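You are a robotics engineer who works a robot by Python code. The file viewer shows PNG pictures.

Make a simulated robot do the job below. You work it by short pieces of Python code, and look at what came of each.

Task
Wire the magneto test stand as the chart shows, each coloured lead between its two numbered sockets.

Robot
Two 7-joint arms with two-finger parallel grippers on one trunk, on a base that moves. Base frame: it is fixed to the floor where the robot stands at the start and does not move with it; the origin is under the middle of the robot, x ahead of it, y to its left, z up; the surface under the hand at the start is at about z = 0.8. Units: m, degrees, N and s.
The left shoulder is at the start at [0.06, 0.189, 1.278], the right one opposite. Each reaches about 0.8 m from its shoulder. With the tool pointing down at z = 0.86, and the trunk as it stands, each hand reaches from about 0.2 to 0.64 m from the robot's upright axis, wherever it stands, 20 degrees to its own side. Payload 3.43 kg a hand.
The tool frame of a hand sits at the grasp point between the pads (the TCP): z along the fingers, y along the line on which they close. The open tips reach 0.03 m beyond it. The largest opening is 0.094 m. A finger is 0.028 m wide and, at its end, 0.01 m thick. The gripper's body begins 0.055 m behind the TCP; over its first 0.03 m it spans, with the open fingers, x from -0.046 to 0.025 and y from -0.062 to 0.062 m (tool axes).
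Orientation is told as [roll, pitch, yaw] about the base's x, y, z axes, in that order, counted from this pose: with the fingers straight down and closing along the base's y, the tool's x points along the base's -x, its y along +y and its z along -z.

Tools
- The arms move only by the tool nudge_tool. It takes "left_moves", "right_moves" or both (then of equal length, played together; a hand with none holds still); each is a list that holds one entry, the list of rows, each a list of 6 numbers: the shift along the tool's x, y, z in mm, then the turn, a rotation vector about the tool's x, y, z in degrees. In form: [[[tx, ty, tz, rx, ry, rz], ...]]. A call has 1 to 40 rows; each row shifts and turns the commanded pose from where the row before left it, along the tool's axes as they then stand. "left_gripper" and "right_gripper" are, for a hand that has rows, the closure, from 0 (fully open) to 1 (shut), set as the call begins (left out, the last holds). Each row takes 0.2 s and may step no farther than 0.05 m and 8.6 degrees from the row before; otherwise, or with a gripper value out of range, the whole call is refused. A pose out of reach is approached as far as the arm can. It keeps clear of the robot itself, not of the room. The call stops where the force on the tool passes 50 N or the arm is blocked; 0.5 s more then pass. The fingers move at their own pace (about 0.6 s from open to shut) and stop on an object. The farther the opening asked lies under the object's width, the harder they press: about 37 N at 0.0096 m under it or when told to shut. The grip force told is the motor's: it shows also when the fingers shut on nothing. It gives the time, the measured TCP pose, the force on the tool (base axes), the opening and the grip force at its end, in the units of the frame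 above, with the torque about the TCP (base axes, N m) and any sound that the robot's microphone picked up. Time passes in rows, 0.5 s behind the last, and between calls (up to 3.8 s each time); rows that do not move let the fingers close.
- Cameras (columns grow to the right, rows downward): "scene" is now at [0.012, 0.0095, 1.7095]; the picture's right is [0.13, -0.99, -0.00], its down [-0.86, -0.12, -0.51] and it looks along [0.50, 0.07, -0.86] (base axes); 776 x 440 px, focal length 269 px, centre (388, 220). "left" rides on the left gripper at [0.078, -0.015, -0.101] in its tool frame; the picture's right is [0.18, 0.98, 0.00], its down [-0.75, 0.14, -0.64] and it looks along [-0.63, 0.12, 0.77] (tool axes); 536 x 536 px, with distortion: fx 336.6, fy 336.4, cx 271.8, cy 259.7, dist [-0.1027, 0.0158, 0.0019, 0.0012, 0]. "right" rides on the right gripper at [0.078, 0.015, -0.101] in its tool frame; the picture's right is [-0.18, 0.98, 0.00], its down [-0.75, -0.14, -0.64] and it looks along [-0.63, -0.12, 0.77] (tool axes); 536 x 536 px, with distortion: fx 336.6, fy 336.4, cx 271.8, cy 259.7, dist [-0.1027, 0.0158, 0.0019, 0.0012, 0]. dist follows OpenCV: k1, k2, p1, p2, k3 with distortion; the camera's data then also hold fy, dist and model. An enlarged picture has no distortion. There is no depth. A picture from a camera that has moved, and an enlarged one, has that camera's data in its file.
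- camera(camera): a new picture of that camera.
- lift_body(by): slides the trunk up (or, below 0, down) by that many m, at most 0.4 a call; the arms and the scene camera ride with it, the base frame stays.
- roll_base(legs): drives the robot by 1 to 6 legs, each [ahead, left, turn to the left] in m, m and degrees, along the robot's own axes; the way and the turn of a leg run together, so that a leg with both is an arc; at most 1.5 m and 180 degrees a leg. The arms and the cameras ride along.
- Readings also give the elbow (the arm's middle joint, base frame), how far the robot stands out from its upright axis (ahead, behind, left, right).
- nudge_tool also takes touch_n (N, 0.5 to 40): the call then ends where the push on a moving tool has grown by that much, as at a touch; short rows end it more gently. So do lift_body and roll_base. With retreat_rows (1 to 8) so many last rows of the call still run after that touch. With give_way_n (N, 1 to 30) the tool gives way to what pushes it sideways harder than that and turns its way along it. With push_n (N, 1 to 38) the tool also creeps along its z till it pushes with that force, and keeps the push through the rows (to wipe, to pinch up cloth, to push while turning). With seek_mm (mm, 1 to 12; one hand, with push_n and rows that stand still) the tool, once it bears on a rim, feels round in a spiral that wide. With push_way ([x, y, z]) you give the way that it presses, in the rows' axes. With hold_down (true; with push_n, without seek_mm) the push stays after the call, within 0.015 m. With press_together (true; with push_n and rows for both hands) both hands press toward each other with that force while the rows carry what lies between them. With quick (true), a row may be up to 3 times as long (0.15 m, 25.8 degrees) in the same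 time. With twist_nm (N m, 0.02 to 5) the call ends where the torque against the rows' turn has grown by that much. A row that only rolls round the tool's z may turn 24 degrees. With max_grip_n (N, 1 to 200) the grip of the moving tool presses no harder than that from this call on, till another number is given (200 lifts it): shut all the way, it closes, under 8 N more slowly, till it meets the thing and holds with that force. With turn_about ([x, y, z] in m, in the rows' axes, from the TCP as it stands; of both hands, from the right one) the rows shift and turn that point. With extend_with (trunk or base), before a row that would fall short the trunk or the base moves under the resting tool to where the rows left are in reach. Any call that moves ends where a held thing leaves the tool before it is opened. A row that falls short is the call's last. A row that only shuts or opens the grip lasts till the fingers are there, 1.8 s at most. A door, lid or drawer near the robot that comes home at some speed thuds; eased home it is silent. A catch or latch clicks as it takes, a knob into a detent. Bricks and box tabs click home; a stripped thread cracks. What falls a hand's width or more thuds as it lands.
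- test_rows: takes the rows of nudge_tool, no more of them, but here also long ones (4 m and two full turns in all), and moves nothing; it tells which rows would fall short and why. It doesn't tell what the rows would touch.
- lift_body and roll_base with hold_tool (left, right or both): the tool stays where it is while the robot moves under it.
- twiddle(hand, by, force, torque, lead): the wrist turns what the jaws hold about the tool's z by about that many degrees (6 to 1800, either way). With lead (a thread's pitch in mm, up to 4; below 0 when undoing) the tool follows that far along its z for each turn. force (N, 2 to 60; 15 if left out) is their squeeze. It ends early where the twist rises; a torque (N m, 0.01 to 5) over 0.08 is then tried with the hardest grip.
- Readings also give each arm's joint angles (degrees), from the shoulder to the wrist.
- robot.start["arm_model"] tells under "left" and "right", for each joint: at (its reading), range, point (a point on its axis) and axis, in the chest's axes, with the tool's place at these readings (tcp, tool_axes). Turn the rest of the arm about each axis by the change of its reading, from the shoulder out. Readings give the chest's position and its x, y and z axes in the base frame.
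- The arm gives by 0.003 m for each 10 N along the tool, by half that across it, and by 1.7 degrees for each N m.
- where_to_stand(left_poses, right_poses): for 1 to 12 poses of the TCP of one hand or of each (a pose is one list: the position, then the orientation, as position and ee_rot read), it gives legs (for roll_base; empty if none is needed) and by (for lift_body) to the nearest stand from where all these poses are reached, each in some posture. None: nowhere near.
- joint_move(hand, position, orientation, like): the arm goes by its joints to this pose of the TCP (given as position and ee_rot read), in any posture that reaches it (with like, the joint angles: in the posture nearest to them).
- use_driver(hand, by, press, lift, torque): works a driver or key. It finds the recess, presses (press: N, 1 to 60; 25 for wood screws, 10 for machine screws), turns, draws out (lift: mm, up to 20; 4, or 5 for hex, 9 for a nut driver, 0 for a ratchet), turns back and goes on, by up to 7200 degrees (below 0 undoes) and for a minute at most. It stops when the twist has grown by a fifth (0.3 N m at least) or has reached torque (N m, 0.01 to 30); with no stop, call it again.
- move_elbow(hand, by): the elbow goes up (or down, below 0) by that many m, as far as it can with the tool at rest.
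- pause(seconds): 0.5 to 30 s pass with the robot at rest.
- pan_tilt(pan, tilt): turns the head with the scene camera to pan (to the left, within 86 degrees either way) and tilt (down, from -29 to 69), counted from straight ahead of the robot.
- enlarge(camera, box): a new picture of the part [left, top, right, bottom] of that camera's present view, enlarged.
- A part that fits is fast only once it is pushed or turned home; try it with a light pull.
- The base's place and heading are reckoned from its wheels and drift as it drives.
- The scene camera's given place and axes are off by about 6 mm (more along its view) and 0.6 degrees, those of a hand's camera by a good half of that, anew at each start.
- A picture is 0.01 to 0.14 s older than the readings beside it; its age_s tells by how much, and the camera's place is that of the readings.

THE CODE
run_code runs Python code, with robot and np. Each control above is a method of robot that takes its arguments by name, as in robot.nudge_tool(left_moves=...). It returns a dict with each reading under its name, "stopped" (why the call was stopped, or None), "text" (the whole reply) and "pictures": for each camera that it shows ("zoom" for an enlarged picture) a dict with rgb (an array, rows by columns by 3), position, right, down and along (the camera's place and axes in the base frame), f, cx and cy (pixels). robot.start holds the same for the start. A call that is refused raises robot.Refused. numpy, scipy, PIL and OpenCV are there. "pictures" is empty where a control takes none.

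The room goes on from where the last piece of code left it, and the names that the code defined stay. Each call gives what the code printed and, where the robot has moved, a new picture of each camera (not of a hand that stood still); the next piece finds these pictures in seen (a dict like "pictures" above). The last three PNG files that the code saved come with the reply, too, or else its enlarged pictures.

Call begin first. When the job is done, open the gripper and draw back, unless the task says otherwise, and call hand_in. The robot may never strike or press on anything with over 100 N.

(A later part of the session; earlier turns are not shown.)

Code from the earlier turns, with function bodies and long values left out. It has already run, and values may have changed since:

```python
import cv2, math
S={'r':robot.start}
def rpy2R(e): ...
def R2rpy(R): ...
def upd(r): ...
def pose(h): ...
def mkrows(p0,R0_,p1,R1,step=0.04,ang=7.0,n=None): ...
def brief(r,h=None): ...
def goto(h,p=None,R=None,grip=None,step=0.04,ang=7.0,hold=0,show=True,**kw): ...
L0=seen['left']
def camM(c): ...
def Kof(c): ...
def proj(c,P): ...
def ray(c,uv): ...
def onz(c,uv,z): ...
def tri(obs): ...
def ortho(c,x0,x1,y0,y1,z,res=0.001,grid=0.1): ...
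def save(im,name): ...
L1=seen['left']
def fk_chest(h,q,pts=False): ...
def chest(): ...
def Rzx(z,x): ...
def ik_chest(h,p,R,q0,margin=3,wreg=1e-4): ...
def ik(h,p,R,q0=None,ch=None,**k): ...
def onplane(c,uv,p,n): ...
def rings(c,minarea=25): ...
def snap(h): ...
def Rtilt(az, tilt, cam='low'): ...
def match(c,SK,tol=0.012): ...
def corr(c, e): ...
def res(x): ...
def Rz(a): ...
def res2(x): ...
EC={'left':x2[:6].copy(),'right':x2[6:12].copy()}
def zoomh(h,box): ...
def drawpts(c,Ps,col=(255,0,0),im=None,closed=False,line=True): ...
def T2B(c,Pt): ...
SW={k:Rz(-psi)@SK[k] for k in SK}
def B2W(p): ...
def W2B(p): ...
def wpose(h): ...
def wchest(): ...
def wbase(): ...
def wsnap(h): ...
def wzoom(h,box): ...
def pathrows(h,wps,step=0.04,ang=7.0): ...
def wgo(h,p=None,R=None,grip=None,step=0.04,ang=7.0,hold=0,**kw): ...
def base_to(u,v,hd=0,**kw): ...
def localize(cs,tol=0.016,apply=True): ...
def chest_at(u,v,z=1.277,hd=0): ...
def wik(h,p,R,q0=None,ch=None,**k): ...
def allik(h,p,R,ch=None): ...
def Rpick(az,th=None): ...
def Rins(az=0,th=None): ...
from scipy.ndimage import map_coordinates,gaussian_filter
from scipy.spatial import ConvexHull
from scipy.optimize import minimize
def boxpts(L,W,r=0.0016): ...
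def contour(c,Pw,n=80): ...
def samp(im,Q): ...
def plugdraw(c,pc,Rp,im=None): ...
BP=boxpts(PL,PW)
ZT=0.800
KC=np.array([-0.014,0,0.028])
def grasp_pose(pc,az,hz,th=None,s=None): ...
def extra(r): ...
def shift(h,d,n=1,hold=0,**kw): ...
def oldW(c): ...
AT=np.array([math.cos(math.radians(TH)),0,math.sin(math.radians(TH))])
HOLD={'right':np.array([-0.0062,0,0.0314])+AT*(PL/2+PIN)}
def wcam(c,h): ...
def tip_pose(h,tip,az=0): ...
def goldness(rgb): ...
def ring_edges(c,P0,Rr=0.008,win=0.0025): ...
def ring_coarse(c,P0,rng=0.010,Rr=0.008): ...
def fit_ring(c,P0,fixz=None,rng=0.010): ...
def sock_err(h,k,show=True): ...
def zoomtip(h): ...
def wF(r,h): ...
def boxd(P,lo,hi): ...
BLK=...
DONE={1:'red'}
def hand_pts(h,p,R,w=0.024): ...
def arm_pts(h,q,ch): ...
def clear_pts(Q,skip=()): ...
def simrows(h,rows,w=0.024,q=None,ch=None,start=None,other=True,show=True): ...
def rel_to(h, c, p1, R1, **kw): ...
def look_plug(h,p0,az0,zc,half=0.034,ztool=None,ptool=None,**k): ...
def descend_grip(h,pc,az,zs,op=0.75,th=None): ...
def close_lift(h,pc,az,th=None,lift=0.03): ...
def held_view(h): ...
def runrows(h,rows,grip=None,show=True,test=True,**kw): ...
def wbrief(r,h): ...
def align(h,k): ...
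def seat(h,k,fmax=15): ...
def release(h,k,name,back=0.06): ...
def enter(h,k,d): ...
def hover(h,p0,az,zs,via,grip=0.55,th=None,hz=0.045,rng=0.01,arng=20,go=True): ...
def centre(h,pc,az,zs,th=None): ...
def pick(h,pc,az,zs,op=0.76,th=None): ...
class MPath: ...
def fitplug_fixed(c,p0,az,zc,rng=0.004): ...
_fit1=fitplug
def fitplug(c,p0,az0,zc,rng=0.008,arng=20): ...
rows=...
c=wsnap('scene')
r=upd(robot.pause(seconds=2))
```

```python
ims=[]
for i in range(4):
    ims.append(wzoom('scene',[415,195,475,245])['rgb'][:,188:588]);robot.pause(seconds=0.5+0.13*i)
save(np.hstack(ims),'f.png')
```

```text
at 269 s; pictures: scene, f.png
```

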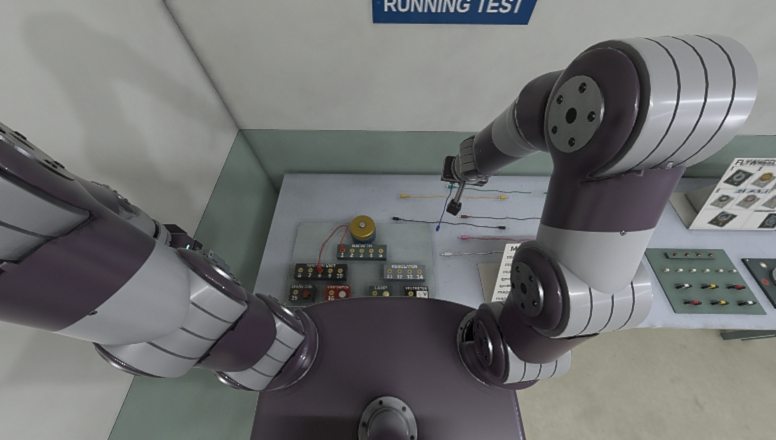

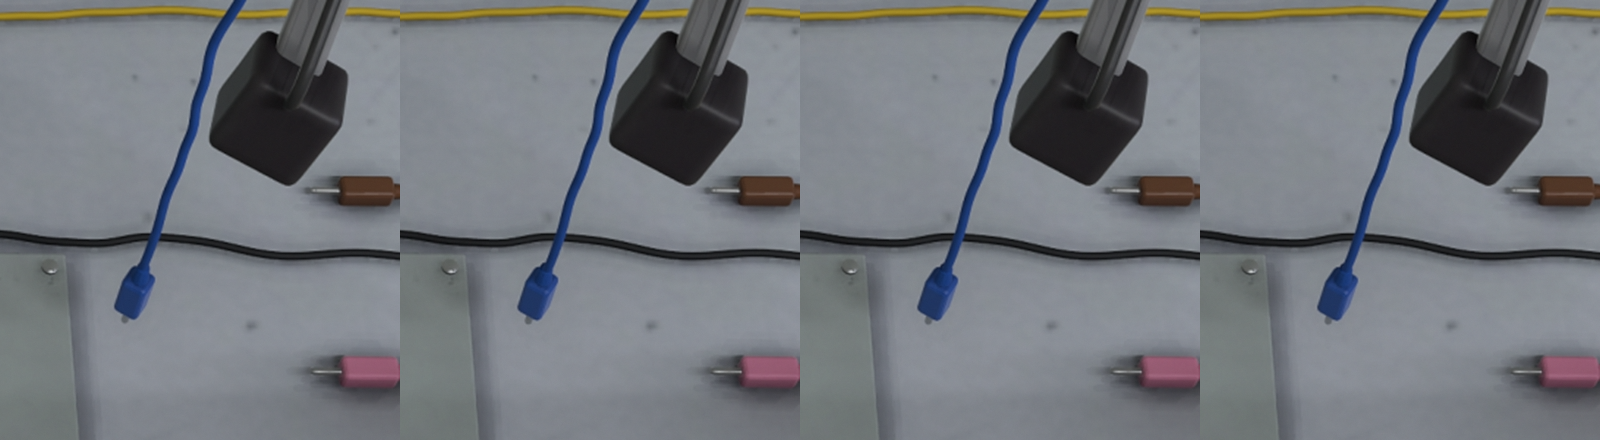

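```python
r=wgo('right',[0.57,-0.105,1.256],Rtilt(-20,30),step=0.01,ang=3,hold=5)
r=upd(robot.lift_body(by=-0.06))
pe,Re=tip_pose('right',SW[3]+[0,0,0.025],5);p0=wpose('right')[0]
wps=[]
for f,zz,a_ in[(0.33,1.145,-15),(0.62,1.07,-8),(0.85,0.99,0),(0.97,0.94,5)]:
    wps.append((np.r_[p0[:2]+(pe-p0)[:2]*f,zz],Rins(a_)))
rows=pathrows('right',wps+[(pe,Re)],step=0.015,ang=4)+[[0]*6]*3
simrows('right',rows)
r=runrows('right',rows)
d,im1,n,e=sock_err('right',3)
save(im1,'f.png')
```

```text
right [ 570.8 -106.6 1255.9] [ -0.  -30.  -20.1] F [-0.1  0.1 -0.6] w 0.011 J [  1  22  -3 129 -70  10  87] | 
sim right err 0.0 q [ -50   54   37   81 -125   30  169] wrist rng [-128   11   98] [-79  31 171] {'drum': 36, 'mag': 42, 'p1': 46, 'ign': 60, 'plate': 76}
right [494.8 217.8 919.5] [  0.1 -34.9   4.8] F [ 0.   0.  -0.1] w 0.011 J [ -50   46   53   69 -119   28  163] | 
socket 3 [0.6 2.2 1.5] n 72 e 0.034 | socket-tip [  0.5   0.9 -24.6]
at 282 s; pictures: scene, right, left, f.png
```

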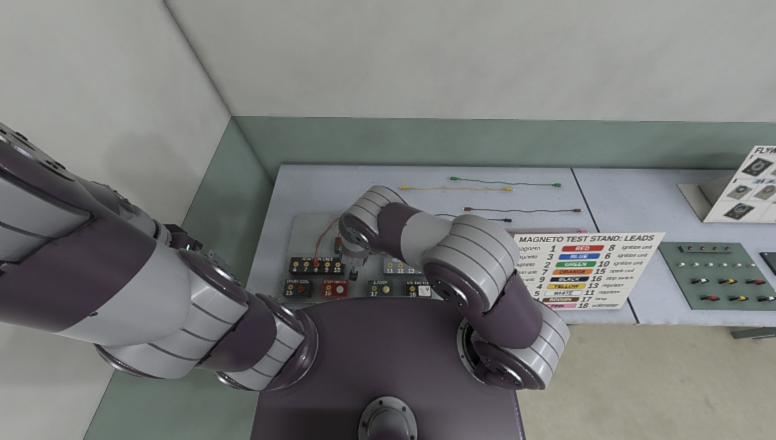

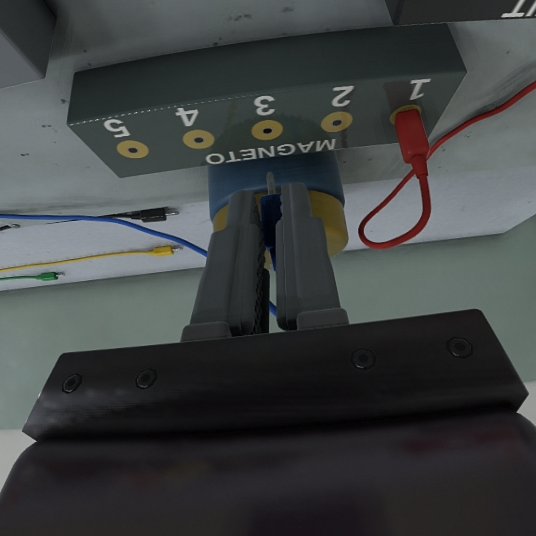

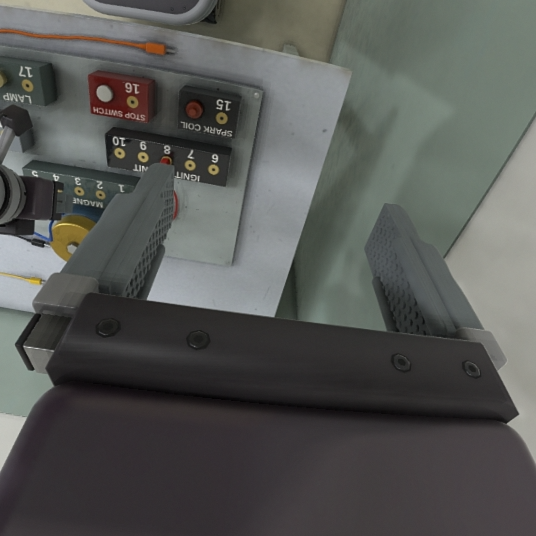

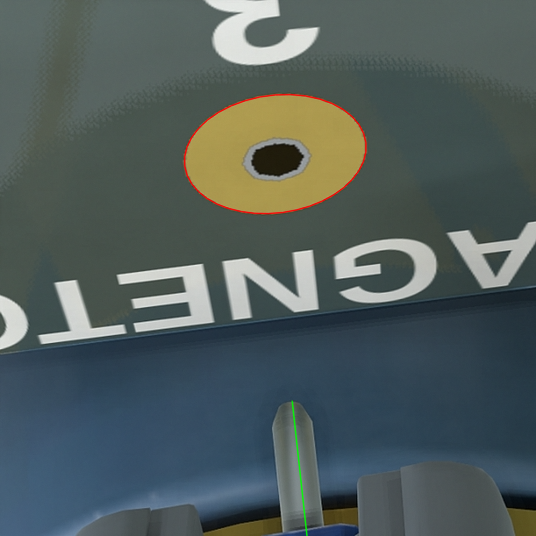

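```python
def insert(h,k):
    d,im1=align(h,k);d,im2=enter(h,k,d);ims=[im2];ok=False
    if d[2]>0.0022:
        ok,im3=seat(h,k);ims.append(im3);print('snap',ok)
    save(np.hstack(ims),'f.png');S['ims']=ims;return ok
def release(h,k,name,back=0.05):
    for i in range(6):
        F=wF(S['r'],h)
        if F[2]<1.5:break
        shift(h,[0,0,min(0.005,F[2]*0.0005)],n=2,hold=3,show=False)
    for i in range(3):
        r=shift(h,[0,0,0.001],hold=3,show=False);F=wF(r,h)
        if F[2]<-2.0:break
    print('  pull',F.round(1));shift(h,[0,0,-0.0012],hold=1,show=False)
    shift(h,[0,0,0],hold=3,grip=0.76,show=False);im=zoomtip(h);DONE[k]=name
    save(np.hstack(S['ims']+[im]),'f.png')
    z_=wpose(h)[1][:,2]
    for d in(-z_*back,(-z_*0.5+[0,0,0.55])*back,np.array([0,0,back])):
        try: shift(h,d,n=5,hold=1);return
        except Exception as e: print('  (other way back)')
if insert('right',3): release('right',3,'blue')
```

```text
socket 3 [0.6 2.2 1.5] n 72 e 0.035 | socket-tip [  0.5   0.9 -24.6]
socket 3 [-0.4  1.2  1.2] n 68 e 0.036 | socket-tip [ 0.1  0.1 -3.5]
socket 3 [-1.   1.6  1.5] n 67 e 0.037 | socket-tip [ 0.9 -0.3  3.2]
  push 0 [-1.   0.2  2.2] z 888.1
  push 1 [-1.  -0.5  4.3] z 888.1
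  push 2 [-1.2 -0.9  6.9] z 886.5
  push 3 [-2.3 -0.4 10.6] z 885.8
right [492.6 219.3 882.8] [ -0.  -35.2   4.8] F [-1.4 -1.4  7.7] w 0.011 J [ -51   52   58   58 -117   28  161] |  heard: snap
  push 4 [-1.4 -1.4  7.7] z 882.8
  push 5 [-1.5 -3.  12.8] z 882.1
snap True
  pull [-2.3  1.2 -6.7]
right [464.1 215.2 924.6] [ -0.2 -35.    5.4] F [-0.3  1.2 -0.1] w 0.0232 J [ -54   36   69   62 -112   28  158] |
at 298 s; pictures: scene, right, f.png
```

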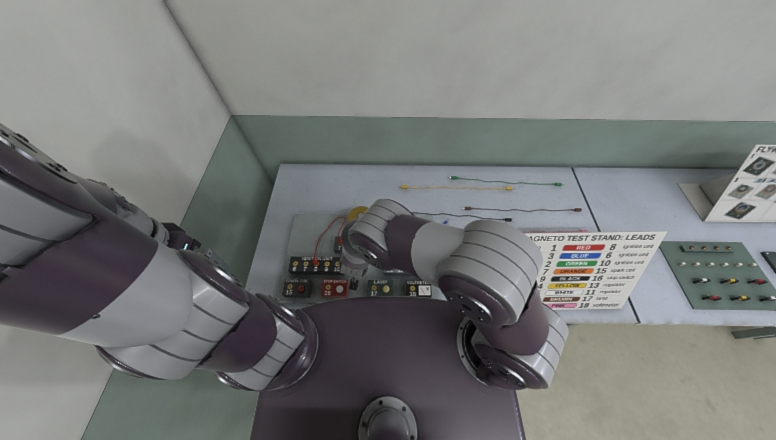

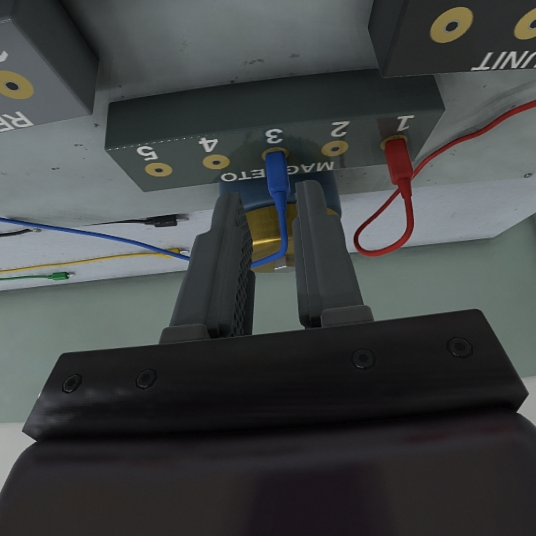

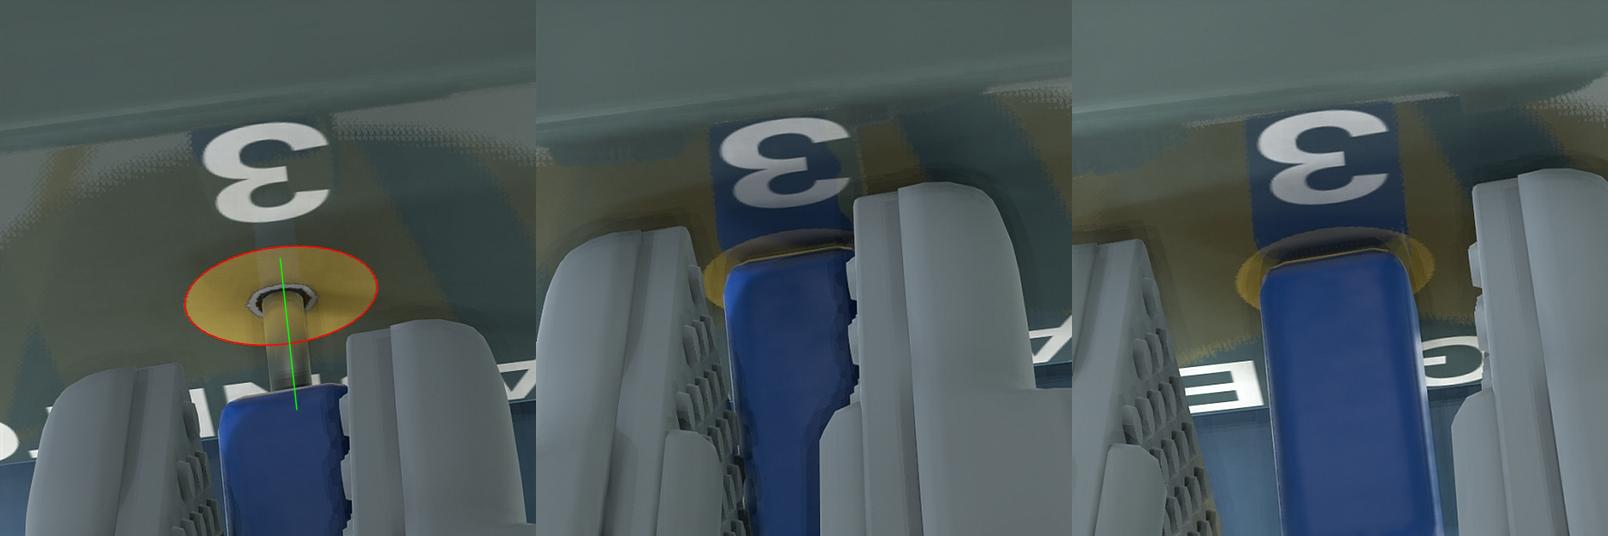

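```python
def rel(u,v,z): 
    b=wbase();return np.r_[b[:2]+Rz(math.radians(b[2]))[:2,:2]@[u,v],z]
def trunk_to(zc):
    d=zc-wchest()[0][2]
    if abs(d)>0.004: r=upd(robot.lift_body(by=float(d)));print('trunk',wchest()[0][2].round(3),r['stopped'])
def overview(box=None):
    c=wsnap('scene');uv=proj(c,[[0.3,0.55,0.8],[0.3,-0.25,0.8],[0.8,0.55,0.8],[0.8,-0.25,0.8]] if box is None else box)
    lo=uv.min(0);hi=uv.max(0);z=wzoom('scene',[lo[0],lo[1],hi[0],hi[1]]);S['ov']=z;return z
def release(h,k,name,back=0.05):
    for i in range(8):
        F=wF(S['r'],h)
        if F[2]<1.5:break
        shift(h,[0,0,min(0.003,F[2]*0.00035)],n=2,hold=3,show=False)
    for i in range(4):
        if F[2]<-1.5:break
        r=shift(h,[0,0,0.0006],hold=3,show=False);F=wF(r,h)
    print('  pull',F.round(1));shift(h,[0,0,-0.0012],hold=1,show=False)
    shift(h,[0,0,0],hold=3,grip=0.76,show=False);im=zoomtip(h);DONE[k]=name
    save(np.hstack(S['ims']+[im]),'f.png')
    z_=wpose(h)[1][:,2]
    for d in(-z_*back,(-z_*0.5+[0,0,0.55])*back,np.array([0,0,back])):
        try: shift(h,d,n=5,hold=1);return
        except Exception as e: print('  (other way back)')
p,R=wpose('right')
r=runrows('right',pathrows('right',[(p+[0,0,0.06],Rtilt(10,25)),([0.46,0.1,1.08],Rtilt(5,10)),([0.45,-0.05,1.2],Rtilt(0,0)),(rel(0.22,-0.40,1.22),Rtilt(0,0))]))
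trunk_to(1.277)
z=overview()
```

```text
right [ 322.1 -276.2 1222. ] [ 0.6 -0.1 -0.1] F [0.4 0.5 0.1] w 0.0232 J [ 53  12 -15 142   1  41 -52] | 
trunk 1.279 None
at 303 s; pictures: scene, right, left, 479_zoom.png
```

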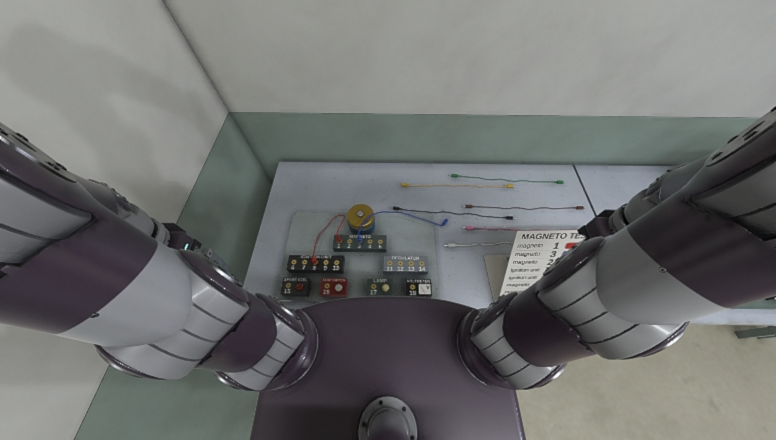

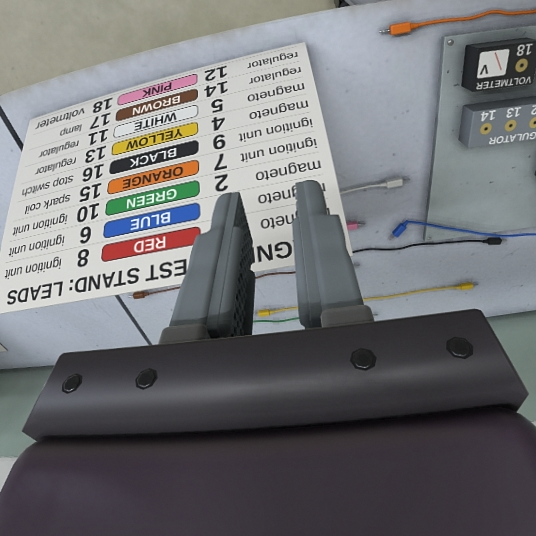

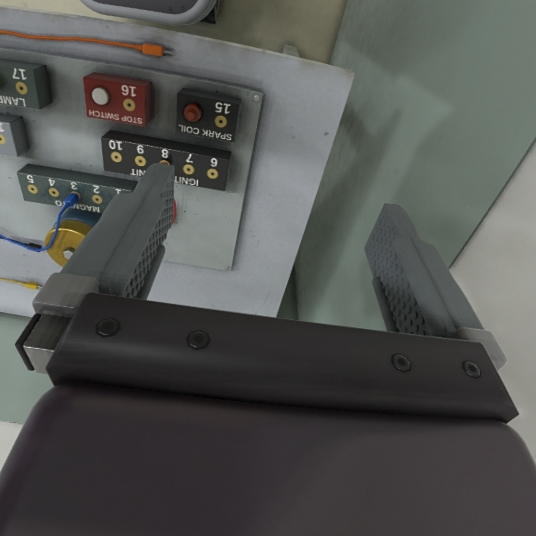

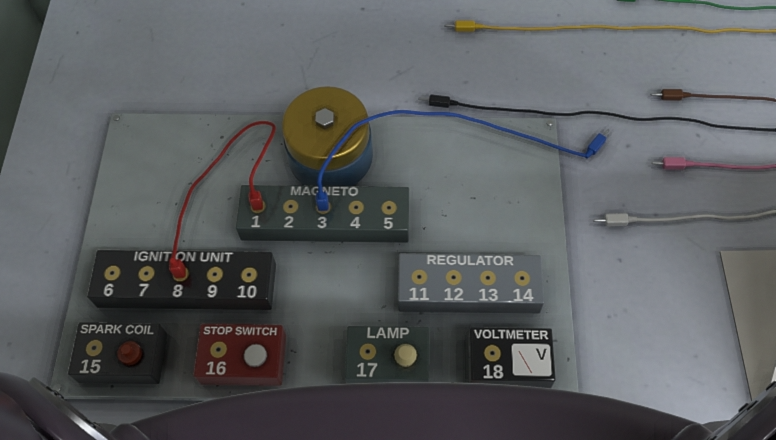

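```python
def ov_off(z):
    m=match(z,SW,0.017);D=np.array([SW[k]-onz(z,uv,0.846) for k,uv in m.items()]);return np.median(D,0) if len(D) else np.zeros(3)
def ov_plug(uvc,uvt,zs,z=None):
    z=z or S['ov'];o=ov_off(z);a=onz(z,uvc,zs+0.008)+o;b=onz(z,uvt,zs+0.008)+o;az=math.degrees(math.atan2(b[1]-a[1],b[0]-a[0]));print('off',o.round(4),'plug',a.round(4),round(az,1));return a[:2],az
p0,az=ov_plug((597,144),(608,131),ZT)
p,R=grasp_pose(p0,az,0.801)
for h in('left','right'):
    for bb in[(0.095,0.11),(0.12,0.2),(0.15,0.3),(0.1,0.0)]:
        print(h,bb,[q.round().astype(int) for q in allik(h,p,R,chest_at(*bb))])
print(allik('left',*[SW[6]-Rins(0)@HOLD['right'],Rins(0)]))
```

```text
off [ 0.0047 -0.0054  0.    ] plug [ 0.6243 -0.0988  0.808 ] -39.1
left (0.095, 0.11) []
left (0.12, 0.2) [array([-51, 107,   2,  37,  27, -22, 162]), array([ -51,  105,    7,   33, -152,   21,  -19])]
left (0.15, 0.3) []
left (0.1, 0.0) [array([ -28,   73,   75,    5,  -20,  -29, -169]), array([-28,  73,  74,   7, 161,  30,  10])]
right (0.095, 0.11) [array([ -17,   72,   53,   46, -118,   50,  -10]), array([-17,  71,  55,  43,  63, -50, 169])]
right (0.12, 0.2) [array([ -2,  63,  81,  25,  48, -46, 169]), array([  -2,   64,   70,   39, -135,   50,   -6])]
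right (0.15, 0.3) [array([  19,   61,   78,   33, -157,   48,   -3])]
right (0.1, 0.0) [array([-33,  82,  34,  51, -98,  52, -16]), array([-33,  86,  22,  62,  80, -52, 167])]
[array([ 39.9168,  46.3867,  53.9151, 101.3806, -28.0575, -52.978 , -17.6585]), array([ 39.8957,  39.7696,  63.8612,  94.3063, 150.5127,  49.6924, 164.6583])]
at 303 s; pictures: none, as the robot has not moved
```

```python
o=hover('right',p0,az,ZT,[([0.45,-0.15,1.2],Rtilt(60,0)),([0.56,-0.07,1.05],Rtilt(az+180,0)),([0.60,-0.08,0.95],Rpick(az,40))],rng=0.012,arng=25)
if o: pc,az,im=o;save(im,'f.png')
```

```text
sim right err 0.0 q [ -15   75   45   55 -122   52   -6] wrist rng [-122   13 -141] [ 0 52 -5] {'table': 1, 'plate': 9, 'reg': 34, 'mag': 87, 'b18': 89}
right [607.  -84.4 873.6] [ -0.1  54.9 140.7] F [0.5 0.1 0. ] w 0.0428 J [ -15   56   69   44 -117   49  -13] | 
 plug [624.5 -94.1 806. ] -38.6 score 33.1 in tool [-43.6  -3.2  55.8] daz 0.7
at 310 s; pictures: scene, right, f.png
```

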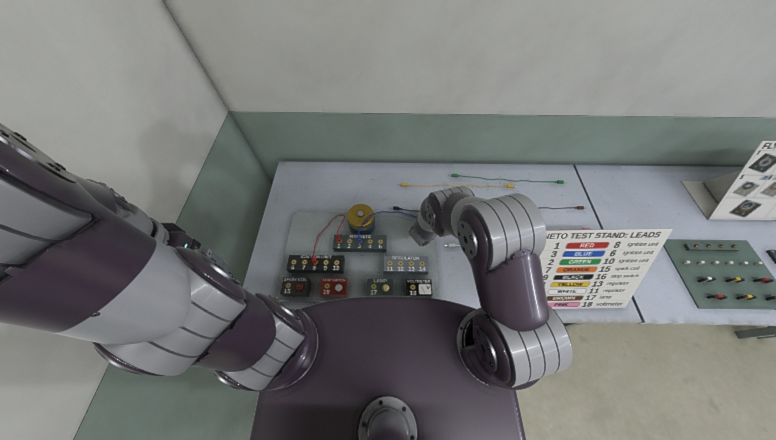

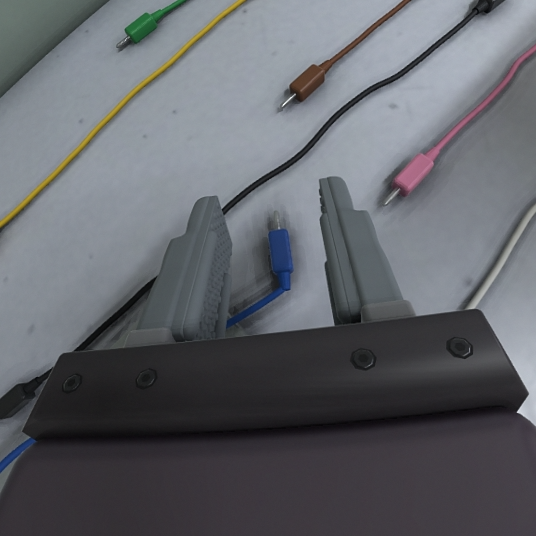

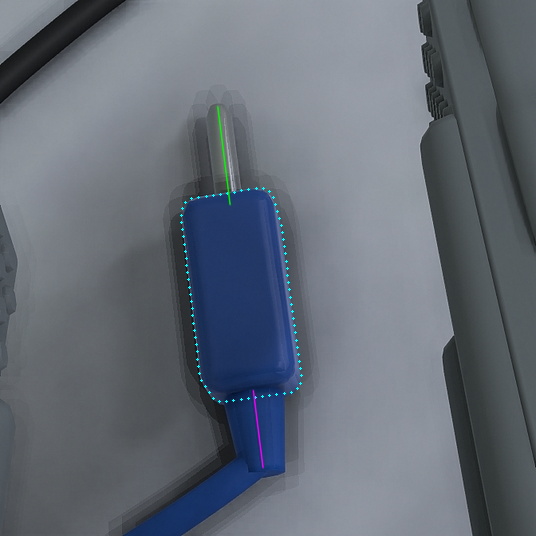

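```python
pick('right',pc,az,ZT)
```

```text
plug [624.1 -94.4 806. ] -38.6 score 33.5 in tool [-17.7   1.1  37.9] daz -0.1
right [607.8 -82.2 829.6] [ -0.2  55.3 141. ] F [-0.  -0.1  1.5] w 0.0226 J [ -15   68   63   36 -117   49  -12] | touch row 8 
 touch corner z 802.2
 plug [624.7 -95.2 806.1] -38.6 score 29.2 in tool [-6.4 -0.6 30.2] daz 0.2
  along err -0.9 side -0.6
right [607.5 -83.1 858.6] [ -0.2  55.3 141.1] F [-0.6 -0.5  0.3] w 0.0107 J [ -15   60   67   42 -118   49  -12] |
at 318 s; pictures: scene, right, f.png
```

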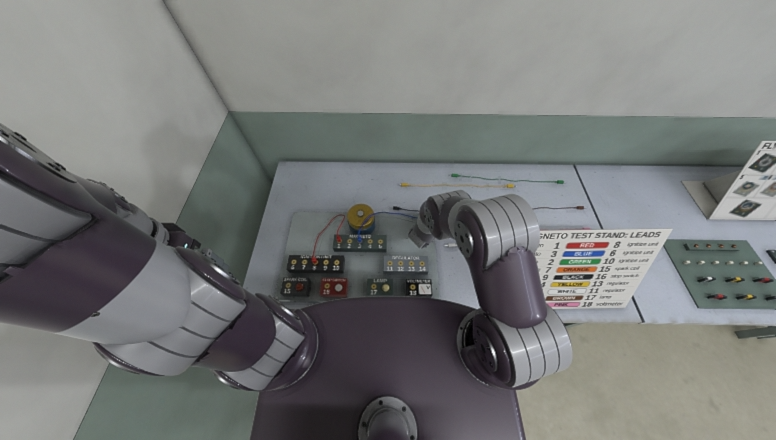

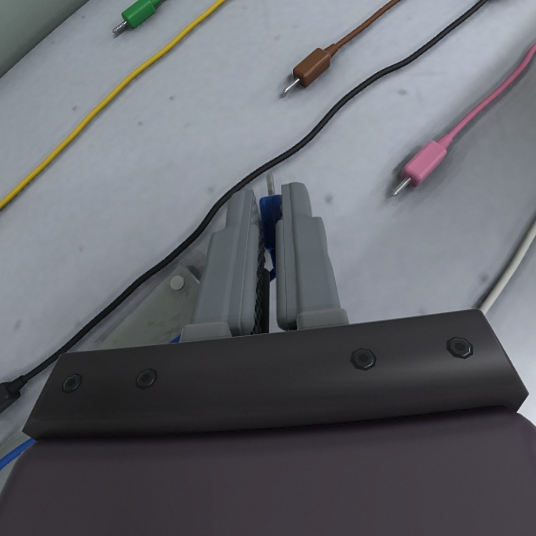

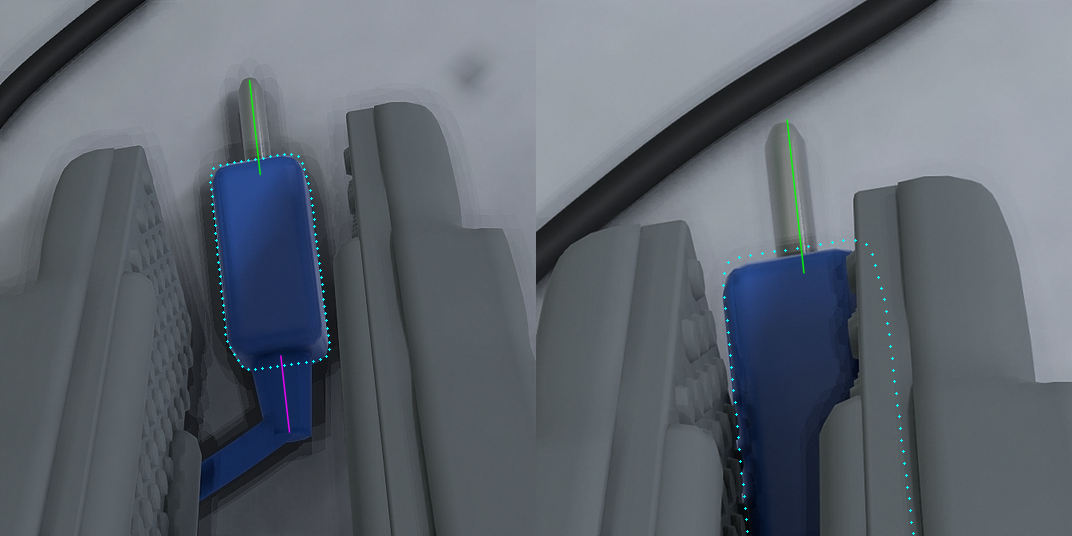

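```python
HOLD['right']=HOLD['right']+[0,-0.0003,0]-AT*0.0003
rows=pathrows('right',[([0.59,-0.04,0.96],Rpick(az,35)),([0.57,0.02,1.05],Rtilt(az+180,0)),([0.56,0.06,1.10],Rtilt(50,0)),([0.56,0.10,1.13],Rtilt(-10,10)),([0.57,0.14,1.15],Rins(0))],step=0.03,ang=6)
simrows('right',rows)
r=runrows('right',rows)
r=base_to(0.11,0.18,0)
localize([wsnap('left')])
rows=pathrows('right',[([0.60,0.32,1.13],Rins(10)),([0.61,0.44,1.04],Rins(15)),([0.60,0.46,0.95],Rins(15))],step=0.02,ang=6)
simrows('right',rows)
r=runrows('right',rows)
r=base_to(0.03,0.19,0)
localize([wsnap('left')])
rows=pathrows('right',[tip_pose('right',SW[6]+[0.03,0.01,0.04],10),tip_pose('right',SW[6]+[0,0,0.025],8)],step=0.015,ang=4)+[[0]*6]*3
simrows('right',rows)
r=runrows('right',rows)
d,im1,n,e=sock_err('right',6)
```

```text
sim right err 0.0 q [-34  10  39  93 -69  21  97] wrist rng [-115   19 -129] [ 0 44 97] {'plate': 44, 'table': 55, 'reg': 73, 'mag': 107, 'b18': 116}
right [ 569.9  139.8 1150.4] [  0.2 -34.6  -0. ] F [ 0.9  0.5 -0.2] w 0.0107 J [-34  19  22 105 -78  19 107] | 
base [ 0.109  0.185 -0.244] None
localize n 8 shift [-1.4  2.1] rot 0.04 res 0.59
sim right err 0.0 q [-54  79  13  39 -48  29  78] wrist rng [-78  20  75] [-47  29 107] {'arm': 90, 'p8': 104, 'plate': 107, 'table': 119, 'ign': 120}
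right [599.4 460.9 950.8] [ -0.1 -35.1  15. ] F [ 0.1  0.1 -0.2] w 0.0107 J [-55  81   4  49 -53  27  84] | 
base [ 0.033  0.191 -0.483] None
localize n 2 shift [ 3.5 -2.1] rot 0.0 res 0.13
sim right err 0.0 q [-63  69  19  65 -79  28 127] wrist rng [-79  26  89] [-57  28 127] {'ign': 41, 'p8': 42, 'arm': 43, 'k15': 50, 'b15': 51}
right [413.9 433.6 922.3] [  0.1 -35.3   8. ] F [-0.1 -0.  -0.2] w 0.0107 J [-63  63  29  58 -77  29 124] | 
socket 6 [-1.4  2.6  1.3] n 72 e 0.04 | socket-tip [ -1.1   2.1 -27.7]
at 339 s; pictures: scene, right, left, 521_zoom.png
```

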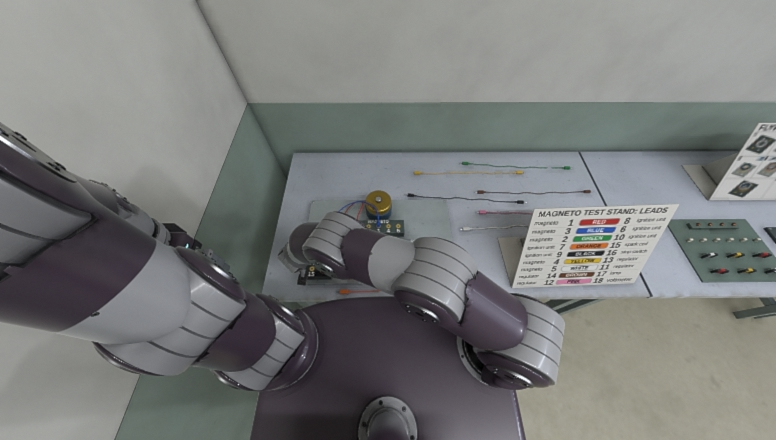

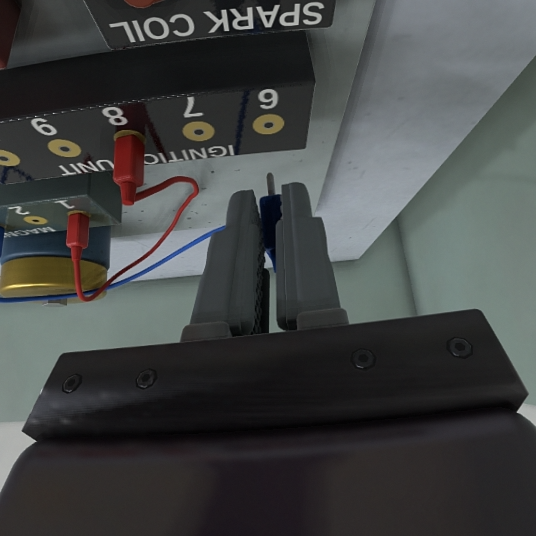

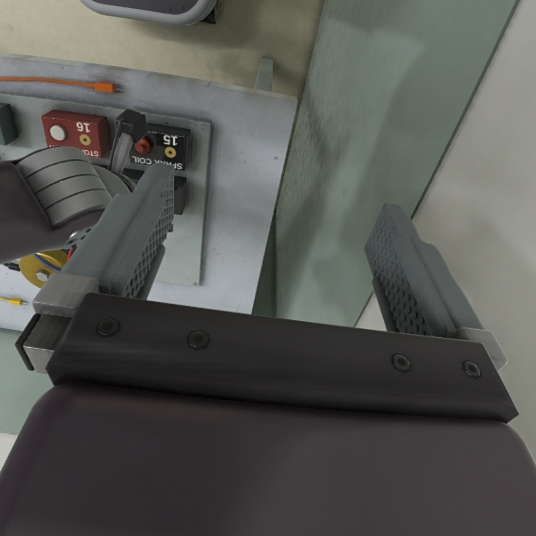

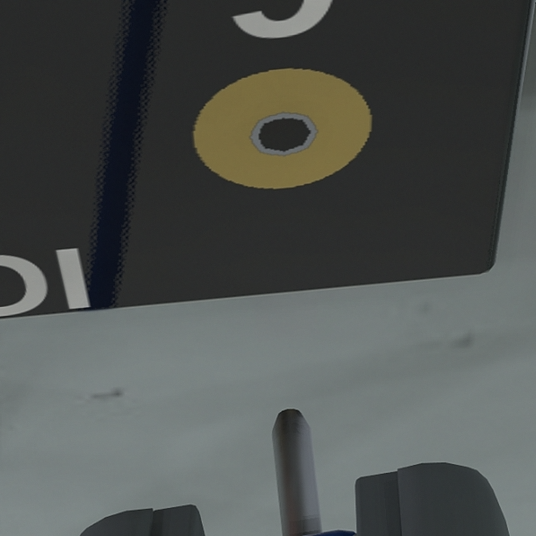

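```python
a_=oldW(corr(L0,EC['left']));b_=oldW(corr(L1,EC['left']))
print('terminal',tri([(a_,(265,11)),(b_,(532,202))]),'button',tri([(a_,(159,21)),(b_,(401,169))]),'lamp',tri([(a_,(39,42)),(b_,(214,143))]))
rows=pathrows('right',[tip_pose('right',SW[6]+[0,0,-0.014],8)]);_,_,mn,_=simrows('right',rows)
if mn['k15']>0.01 and insert('right',6): release('right',6,'blue')
```

```text
terminal (array([0.3521, 0.3997, 0.8599]), [0.0016831270341800277, 0.0016831270341800026]) button (array([0.3501, 0.2762, 0.8516]), [0.0015176985934261906, 0.0015176985934262826]) lamp (array([0.3506, 0.1277, 0.8628]), [0.001124829427721632, 0.0011248294277217132])
sim right err 0.0 q [-63  72  27  51 -76  29 124] wrist rng [-77  29 124] [-76  29 124] {'ign': 2, 'b15': 25, 'k15': 28, 'plate': 36, 'p8': 39}
socket 6 [-1.4  2.6  1.3] n 72 e 0.043 | socket-tip [ -1.1   2.1 -27.7]
socket 6 [-1.6  2.   1. ] n 67 e 0.034 | socket-tip [ 0.2 -1.1 -3.1]
socket 6 [-2.4  2.2  2.6] n 66 e 0.038 | socket-tip [-0.4 -0.1 -2.1]
right [412.7 435.5 891.4] [  0.1 -35.1   8. ] F [-1.4  0.9 -1. ] w 0.0107 J [-64  69  28  53 -77  29 124] | touch row 7 
socket 6 [-1.4  2.3 -0.5] n 65 e 0.039 | socket-tip [ 0.4 -0.1  2.3]
  push 0 [-2.8 -0.4  2.5] z 890.8
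  push 1 [-1.3 -0.8  3.2] z 890.3
  push 2 [-1.  -0.4  3.3] z 887.5
  push 3 [-2.9 -1.   5.9] z 886.6
  push 4 [-1.9 -2.1  8.8] z 885.0
right [412.  435.  880.4] [  0.  -35.5   8. ] F [-2.8 -2.2  8. ] w 0.0107 J [-64  72  28  51 -77  29 125] |  heard: snap
  push 5 [-2.8 -2.2  8. ] z 880.4
  push 6 [-1.7 -3.  11.2] z 880.3
  push 7 [-0.8 -4.4 16.3] z 880.2
snap True
  pull [ 0.2 -1.6 -3.1]
right [385.6 432.9 923. ] [  0.3 -35.1   7.7] F [0.5 0.1 0.2] w 0.0228 J [-66  59  35  58 -78  30 129] |
at 360 s; pictures: scene, right, f.png
```

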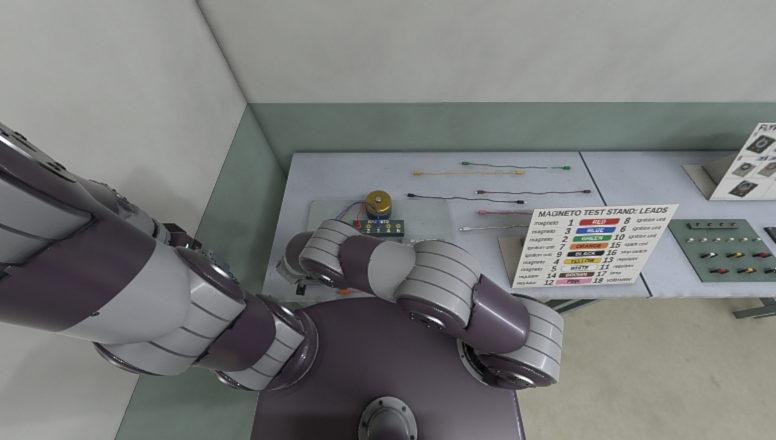

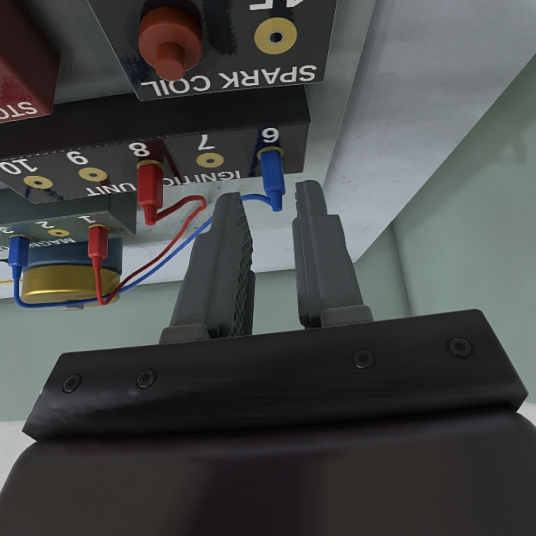

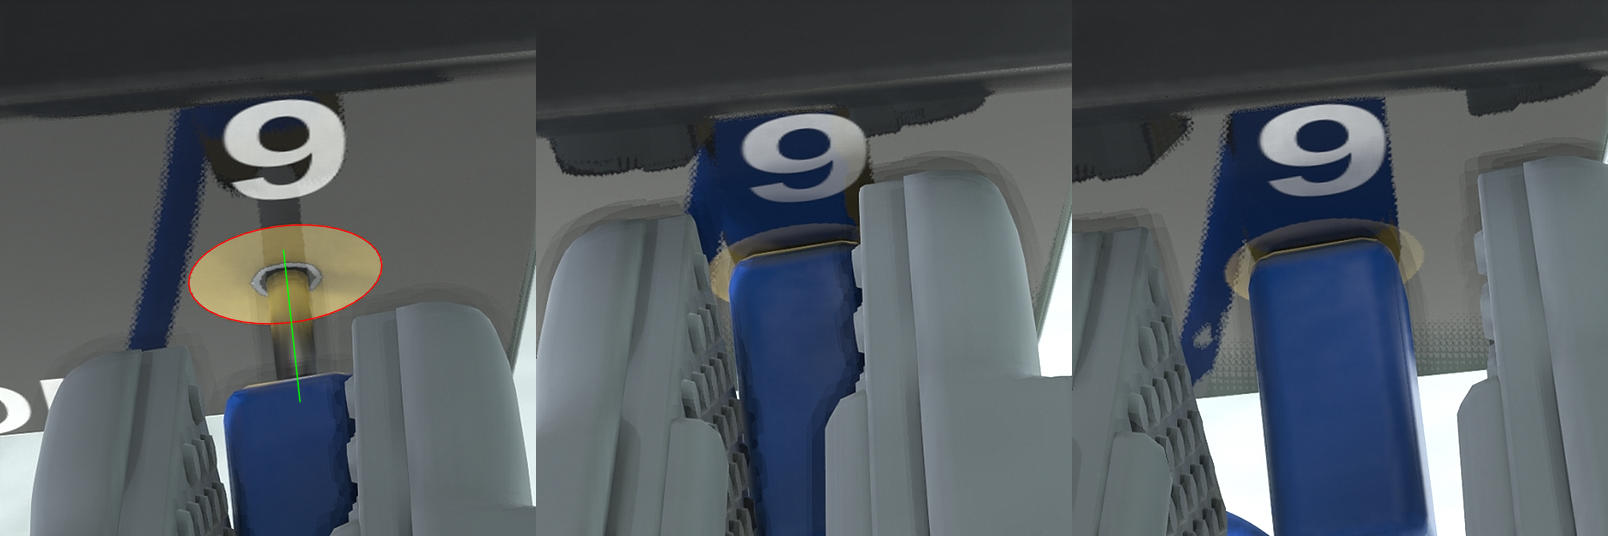

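```python
BLK['k15']=([0.345,0.39,0.7],[0.37,0.415,0.868])
p,R=wpose('right')
r=runrows('right',pathrows('right',[(p+[0,-0.02,0.07],Rtilt(15,25)),([0.42,0.22,1.08],Rtilt(10,10)),(rel(0.36,-0.18,1.2),Rtilt(0,0))]))
z=overview();save(z['rgb'],'g.png')
r=base_to(0.26,-0.17,0)
localize([wsnap('left')])
p0=[0.857,-0.1616]
p,R=grasp_pose(p0,60,0.801)
rows=pathrows('right',[([0.70,-0.25,1.12],Rtilt(-60,0)),([0.80,-0.2,1.0],Rpick(60,30)),(p+[0,0,0.05],R)])
simrows('right',rows+mkrows(p+[0,0,0.05],R,p,R))
r=runrows('right',rows+[[0]*6]*2,grip=0.5)
pc,az,im=look_plug('right',p0,90,0.806,rng=0.012,arng=15);save(im,'f.png')
```

```text
right [ 387.7    5.6 1201.4] [0.2 0.  0.2] F [ 0.7 -0.2  0. ] w 0.0228 J [  0  10   1 127   0  42   0] | 
base [ 0.259 -0.164 -0.383] None
localize n 11 shift [-3.4  4.8] rot -0.01 res 0.51
sim right err 0.0 q [ -4  93  26  32 100  43  36] wrist rng [ 0 24  9] [102  44  76] {'table': 1, 'wallB': 50, 'chart': 110, 'plate': 181, 'arm': 241}
right [ 845.9 -179.5  879.8] [   0.2   55.  -119.9] F [ 0.5  0.3 -0.3] w 0.0466 J [ -5  80  26  51 106  45  28] | 
 plug [ 853.6 -159.4  806. ] 85.7 score 30.7 in tool [-49.1  -2.6  58.7] daz 26.0
at 372 s; pictures: scene, right, left, g.png, f.png
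```

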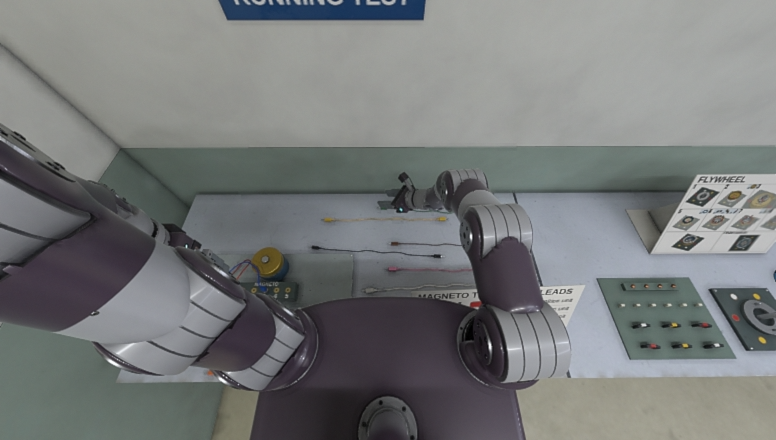

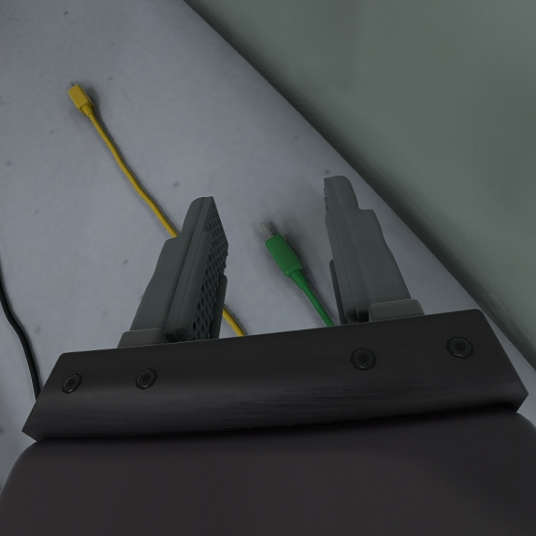

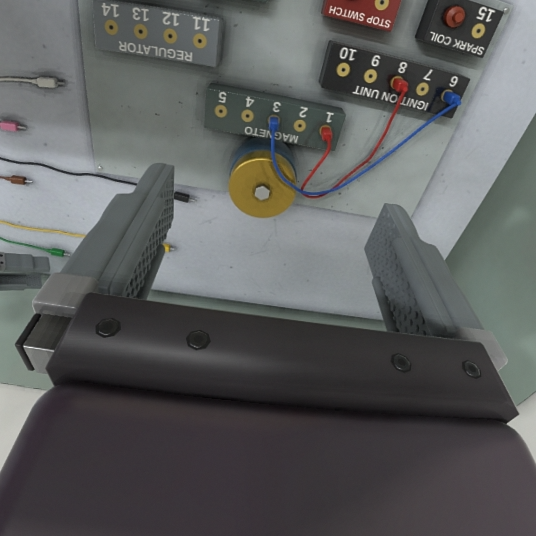

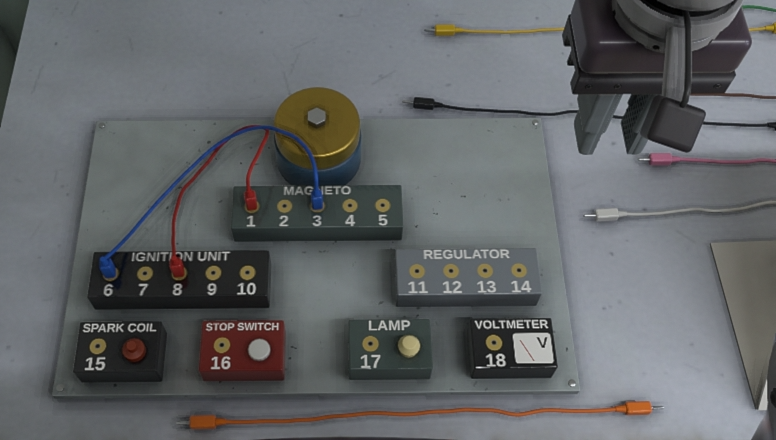

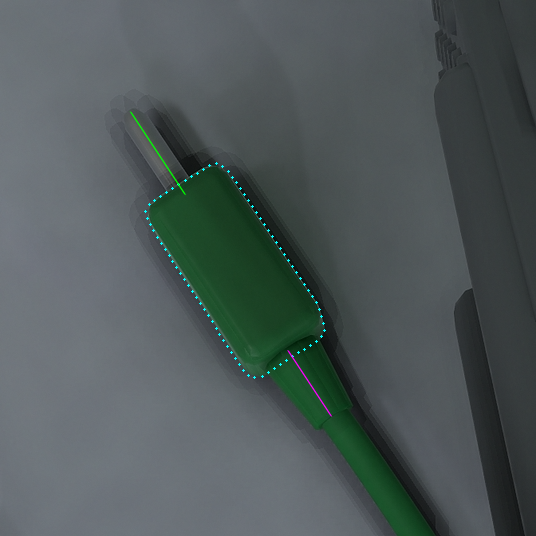

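```python
def descend_grip(h,pc,az,zs,op=0.75,th=None,daz=0):
    p,R=grasp_pose(pc,az+daz,zs+0.030,th);rel_to(h,S['z'],p,R,grip=op,show=False,hold=1)
    shift(h,[0,0,-0.016],n=2,hold=2,show=False,touch_n=4)
    pc,az,im0=look_plug(h,pc,az,zs+0.006,rng=0.004,arng=5)
    p,R=grasp_pose(pc,az+daz,zs+0.007,th);rel_to(h,S['z'],p,R,show=False,hold=1,step=0.004,touch_n=4)
    r=shift(h,[0,0,-0.013],n=13,touch_n=2.5,show=False)
    p,R=wpose(h);print(' touch corner z',round((p+R@KC)[2]*1000,1))
    if not r['stopped']: raise Exception('no touch')
    shift(h,[0,0,0.0012],hold=2,show=False)
    pc,az,im1=look_plug(h,pc,az,zs+0.006,rng=0.004,arng=5,ztool=0.005)
    return pc,az,im1
def pick(h,pc,az,zs,op=0.76,th=None,daz=0):
    pc,az,im1=descend_grip(h,pc,az,zs,op,th,daz)
    pc,az,im=centre(h,pc,az,zs,th)
    if im is not None: im1=im
    im2=close_lift(h,pc,az,th)
    save(np.hstack([im1,im2]),'f.png')
p,R=grasp_pose(pc,az-20,0.795);simrows('right',pathrows('right',[(p,R)]));print(robot.test_rows(right_moves=[pathrows('right',[(p,R)])])['text'])
pick('right',pc,az,ZT,op=0.64,daz=-20)
```

```text
sim right err 0.0 q [ -3 100  15  33  92  47  40] wrist rng [92 45 33] [99 47 40] {'table': 0, 'wallB': 46, 'chart': 102, 'plate': 184, 'arm': 247}
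every row is in reach
 plug [ 853.2 -161.5  806. ] 85.7 score 32.6 in tool [-17.4  -1.2  38.1] daz 20.0
right [ 844.1 -179.9  829.3] [   0.    54.8 -114.4] F [ 0.4 -0.2  0.5] w 0.0336 J [-3 98 15 38 94 47 37] | touch row 8 
 touch corner z 801.7
 plug [ 853.  -159.8  807.9] 85.7 score 29.5 in tool [-6.1  0.1 30.6] daz 20.1
  along err -0.3 side 0.1
right [ 844.3 -178.9  860.4] [  -0.2   54.7 -114.4] F [-0.2  0.2 -0.2] w 0.0111 J [-4 88 20 45 96 47 34] |
at 381 s; pictures: scene, right, f.png
```

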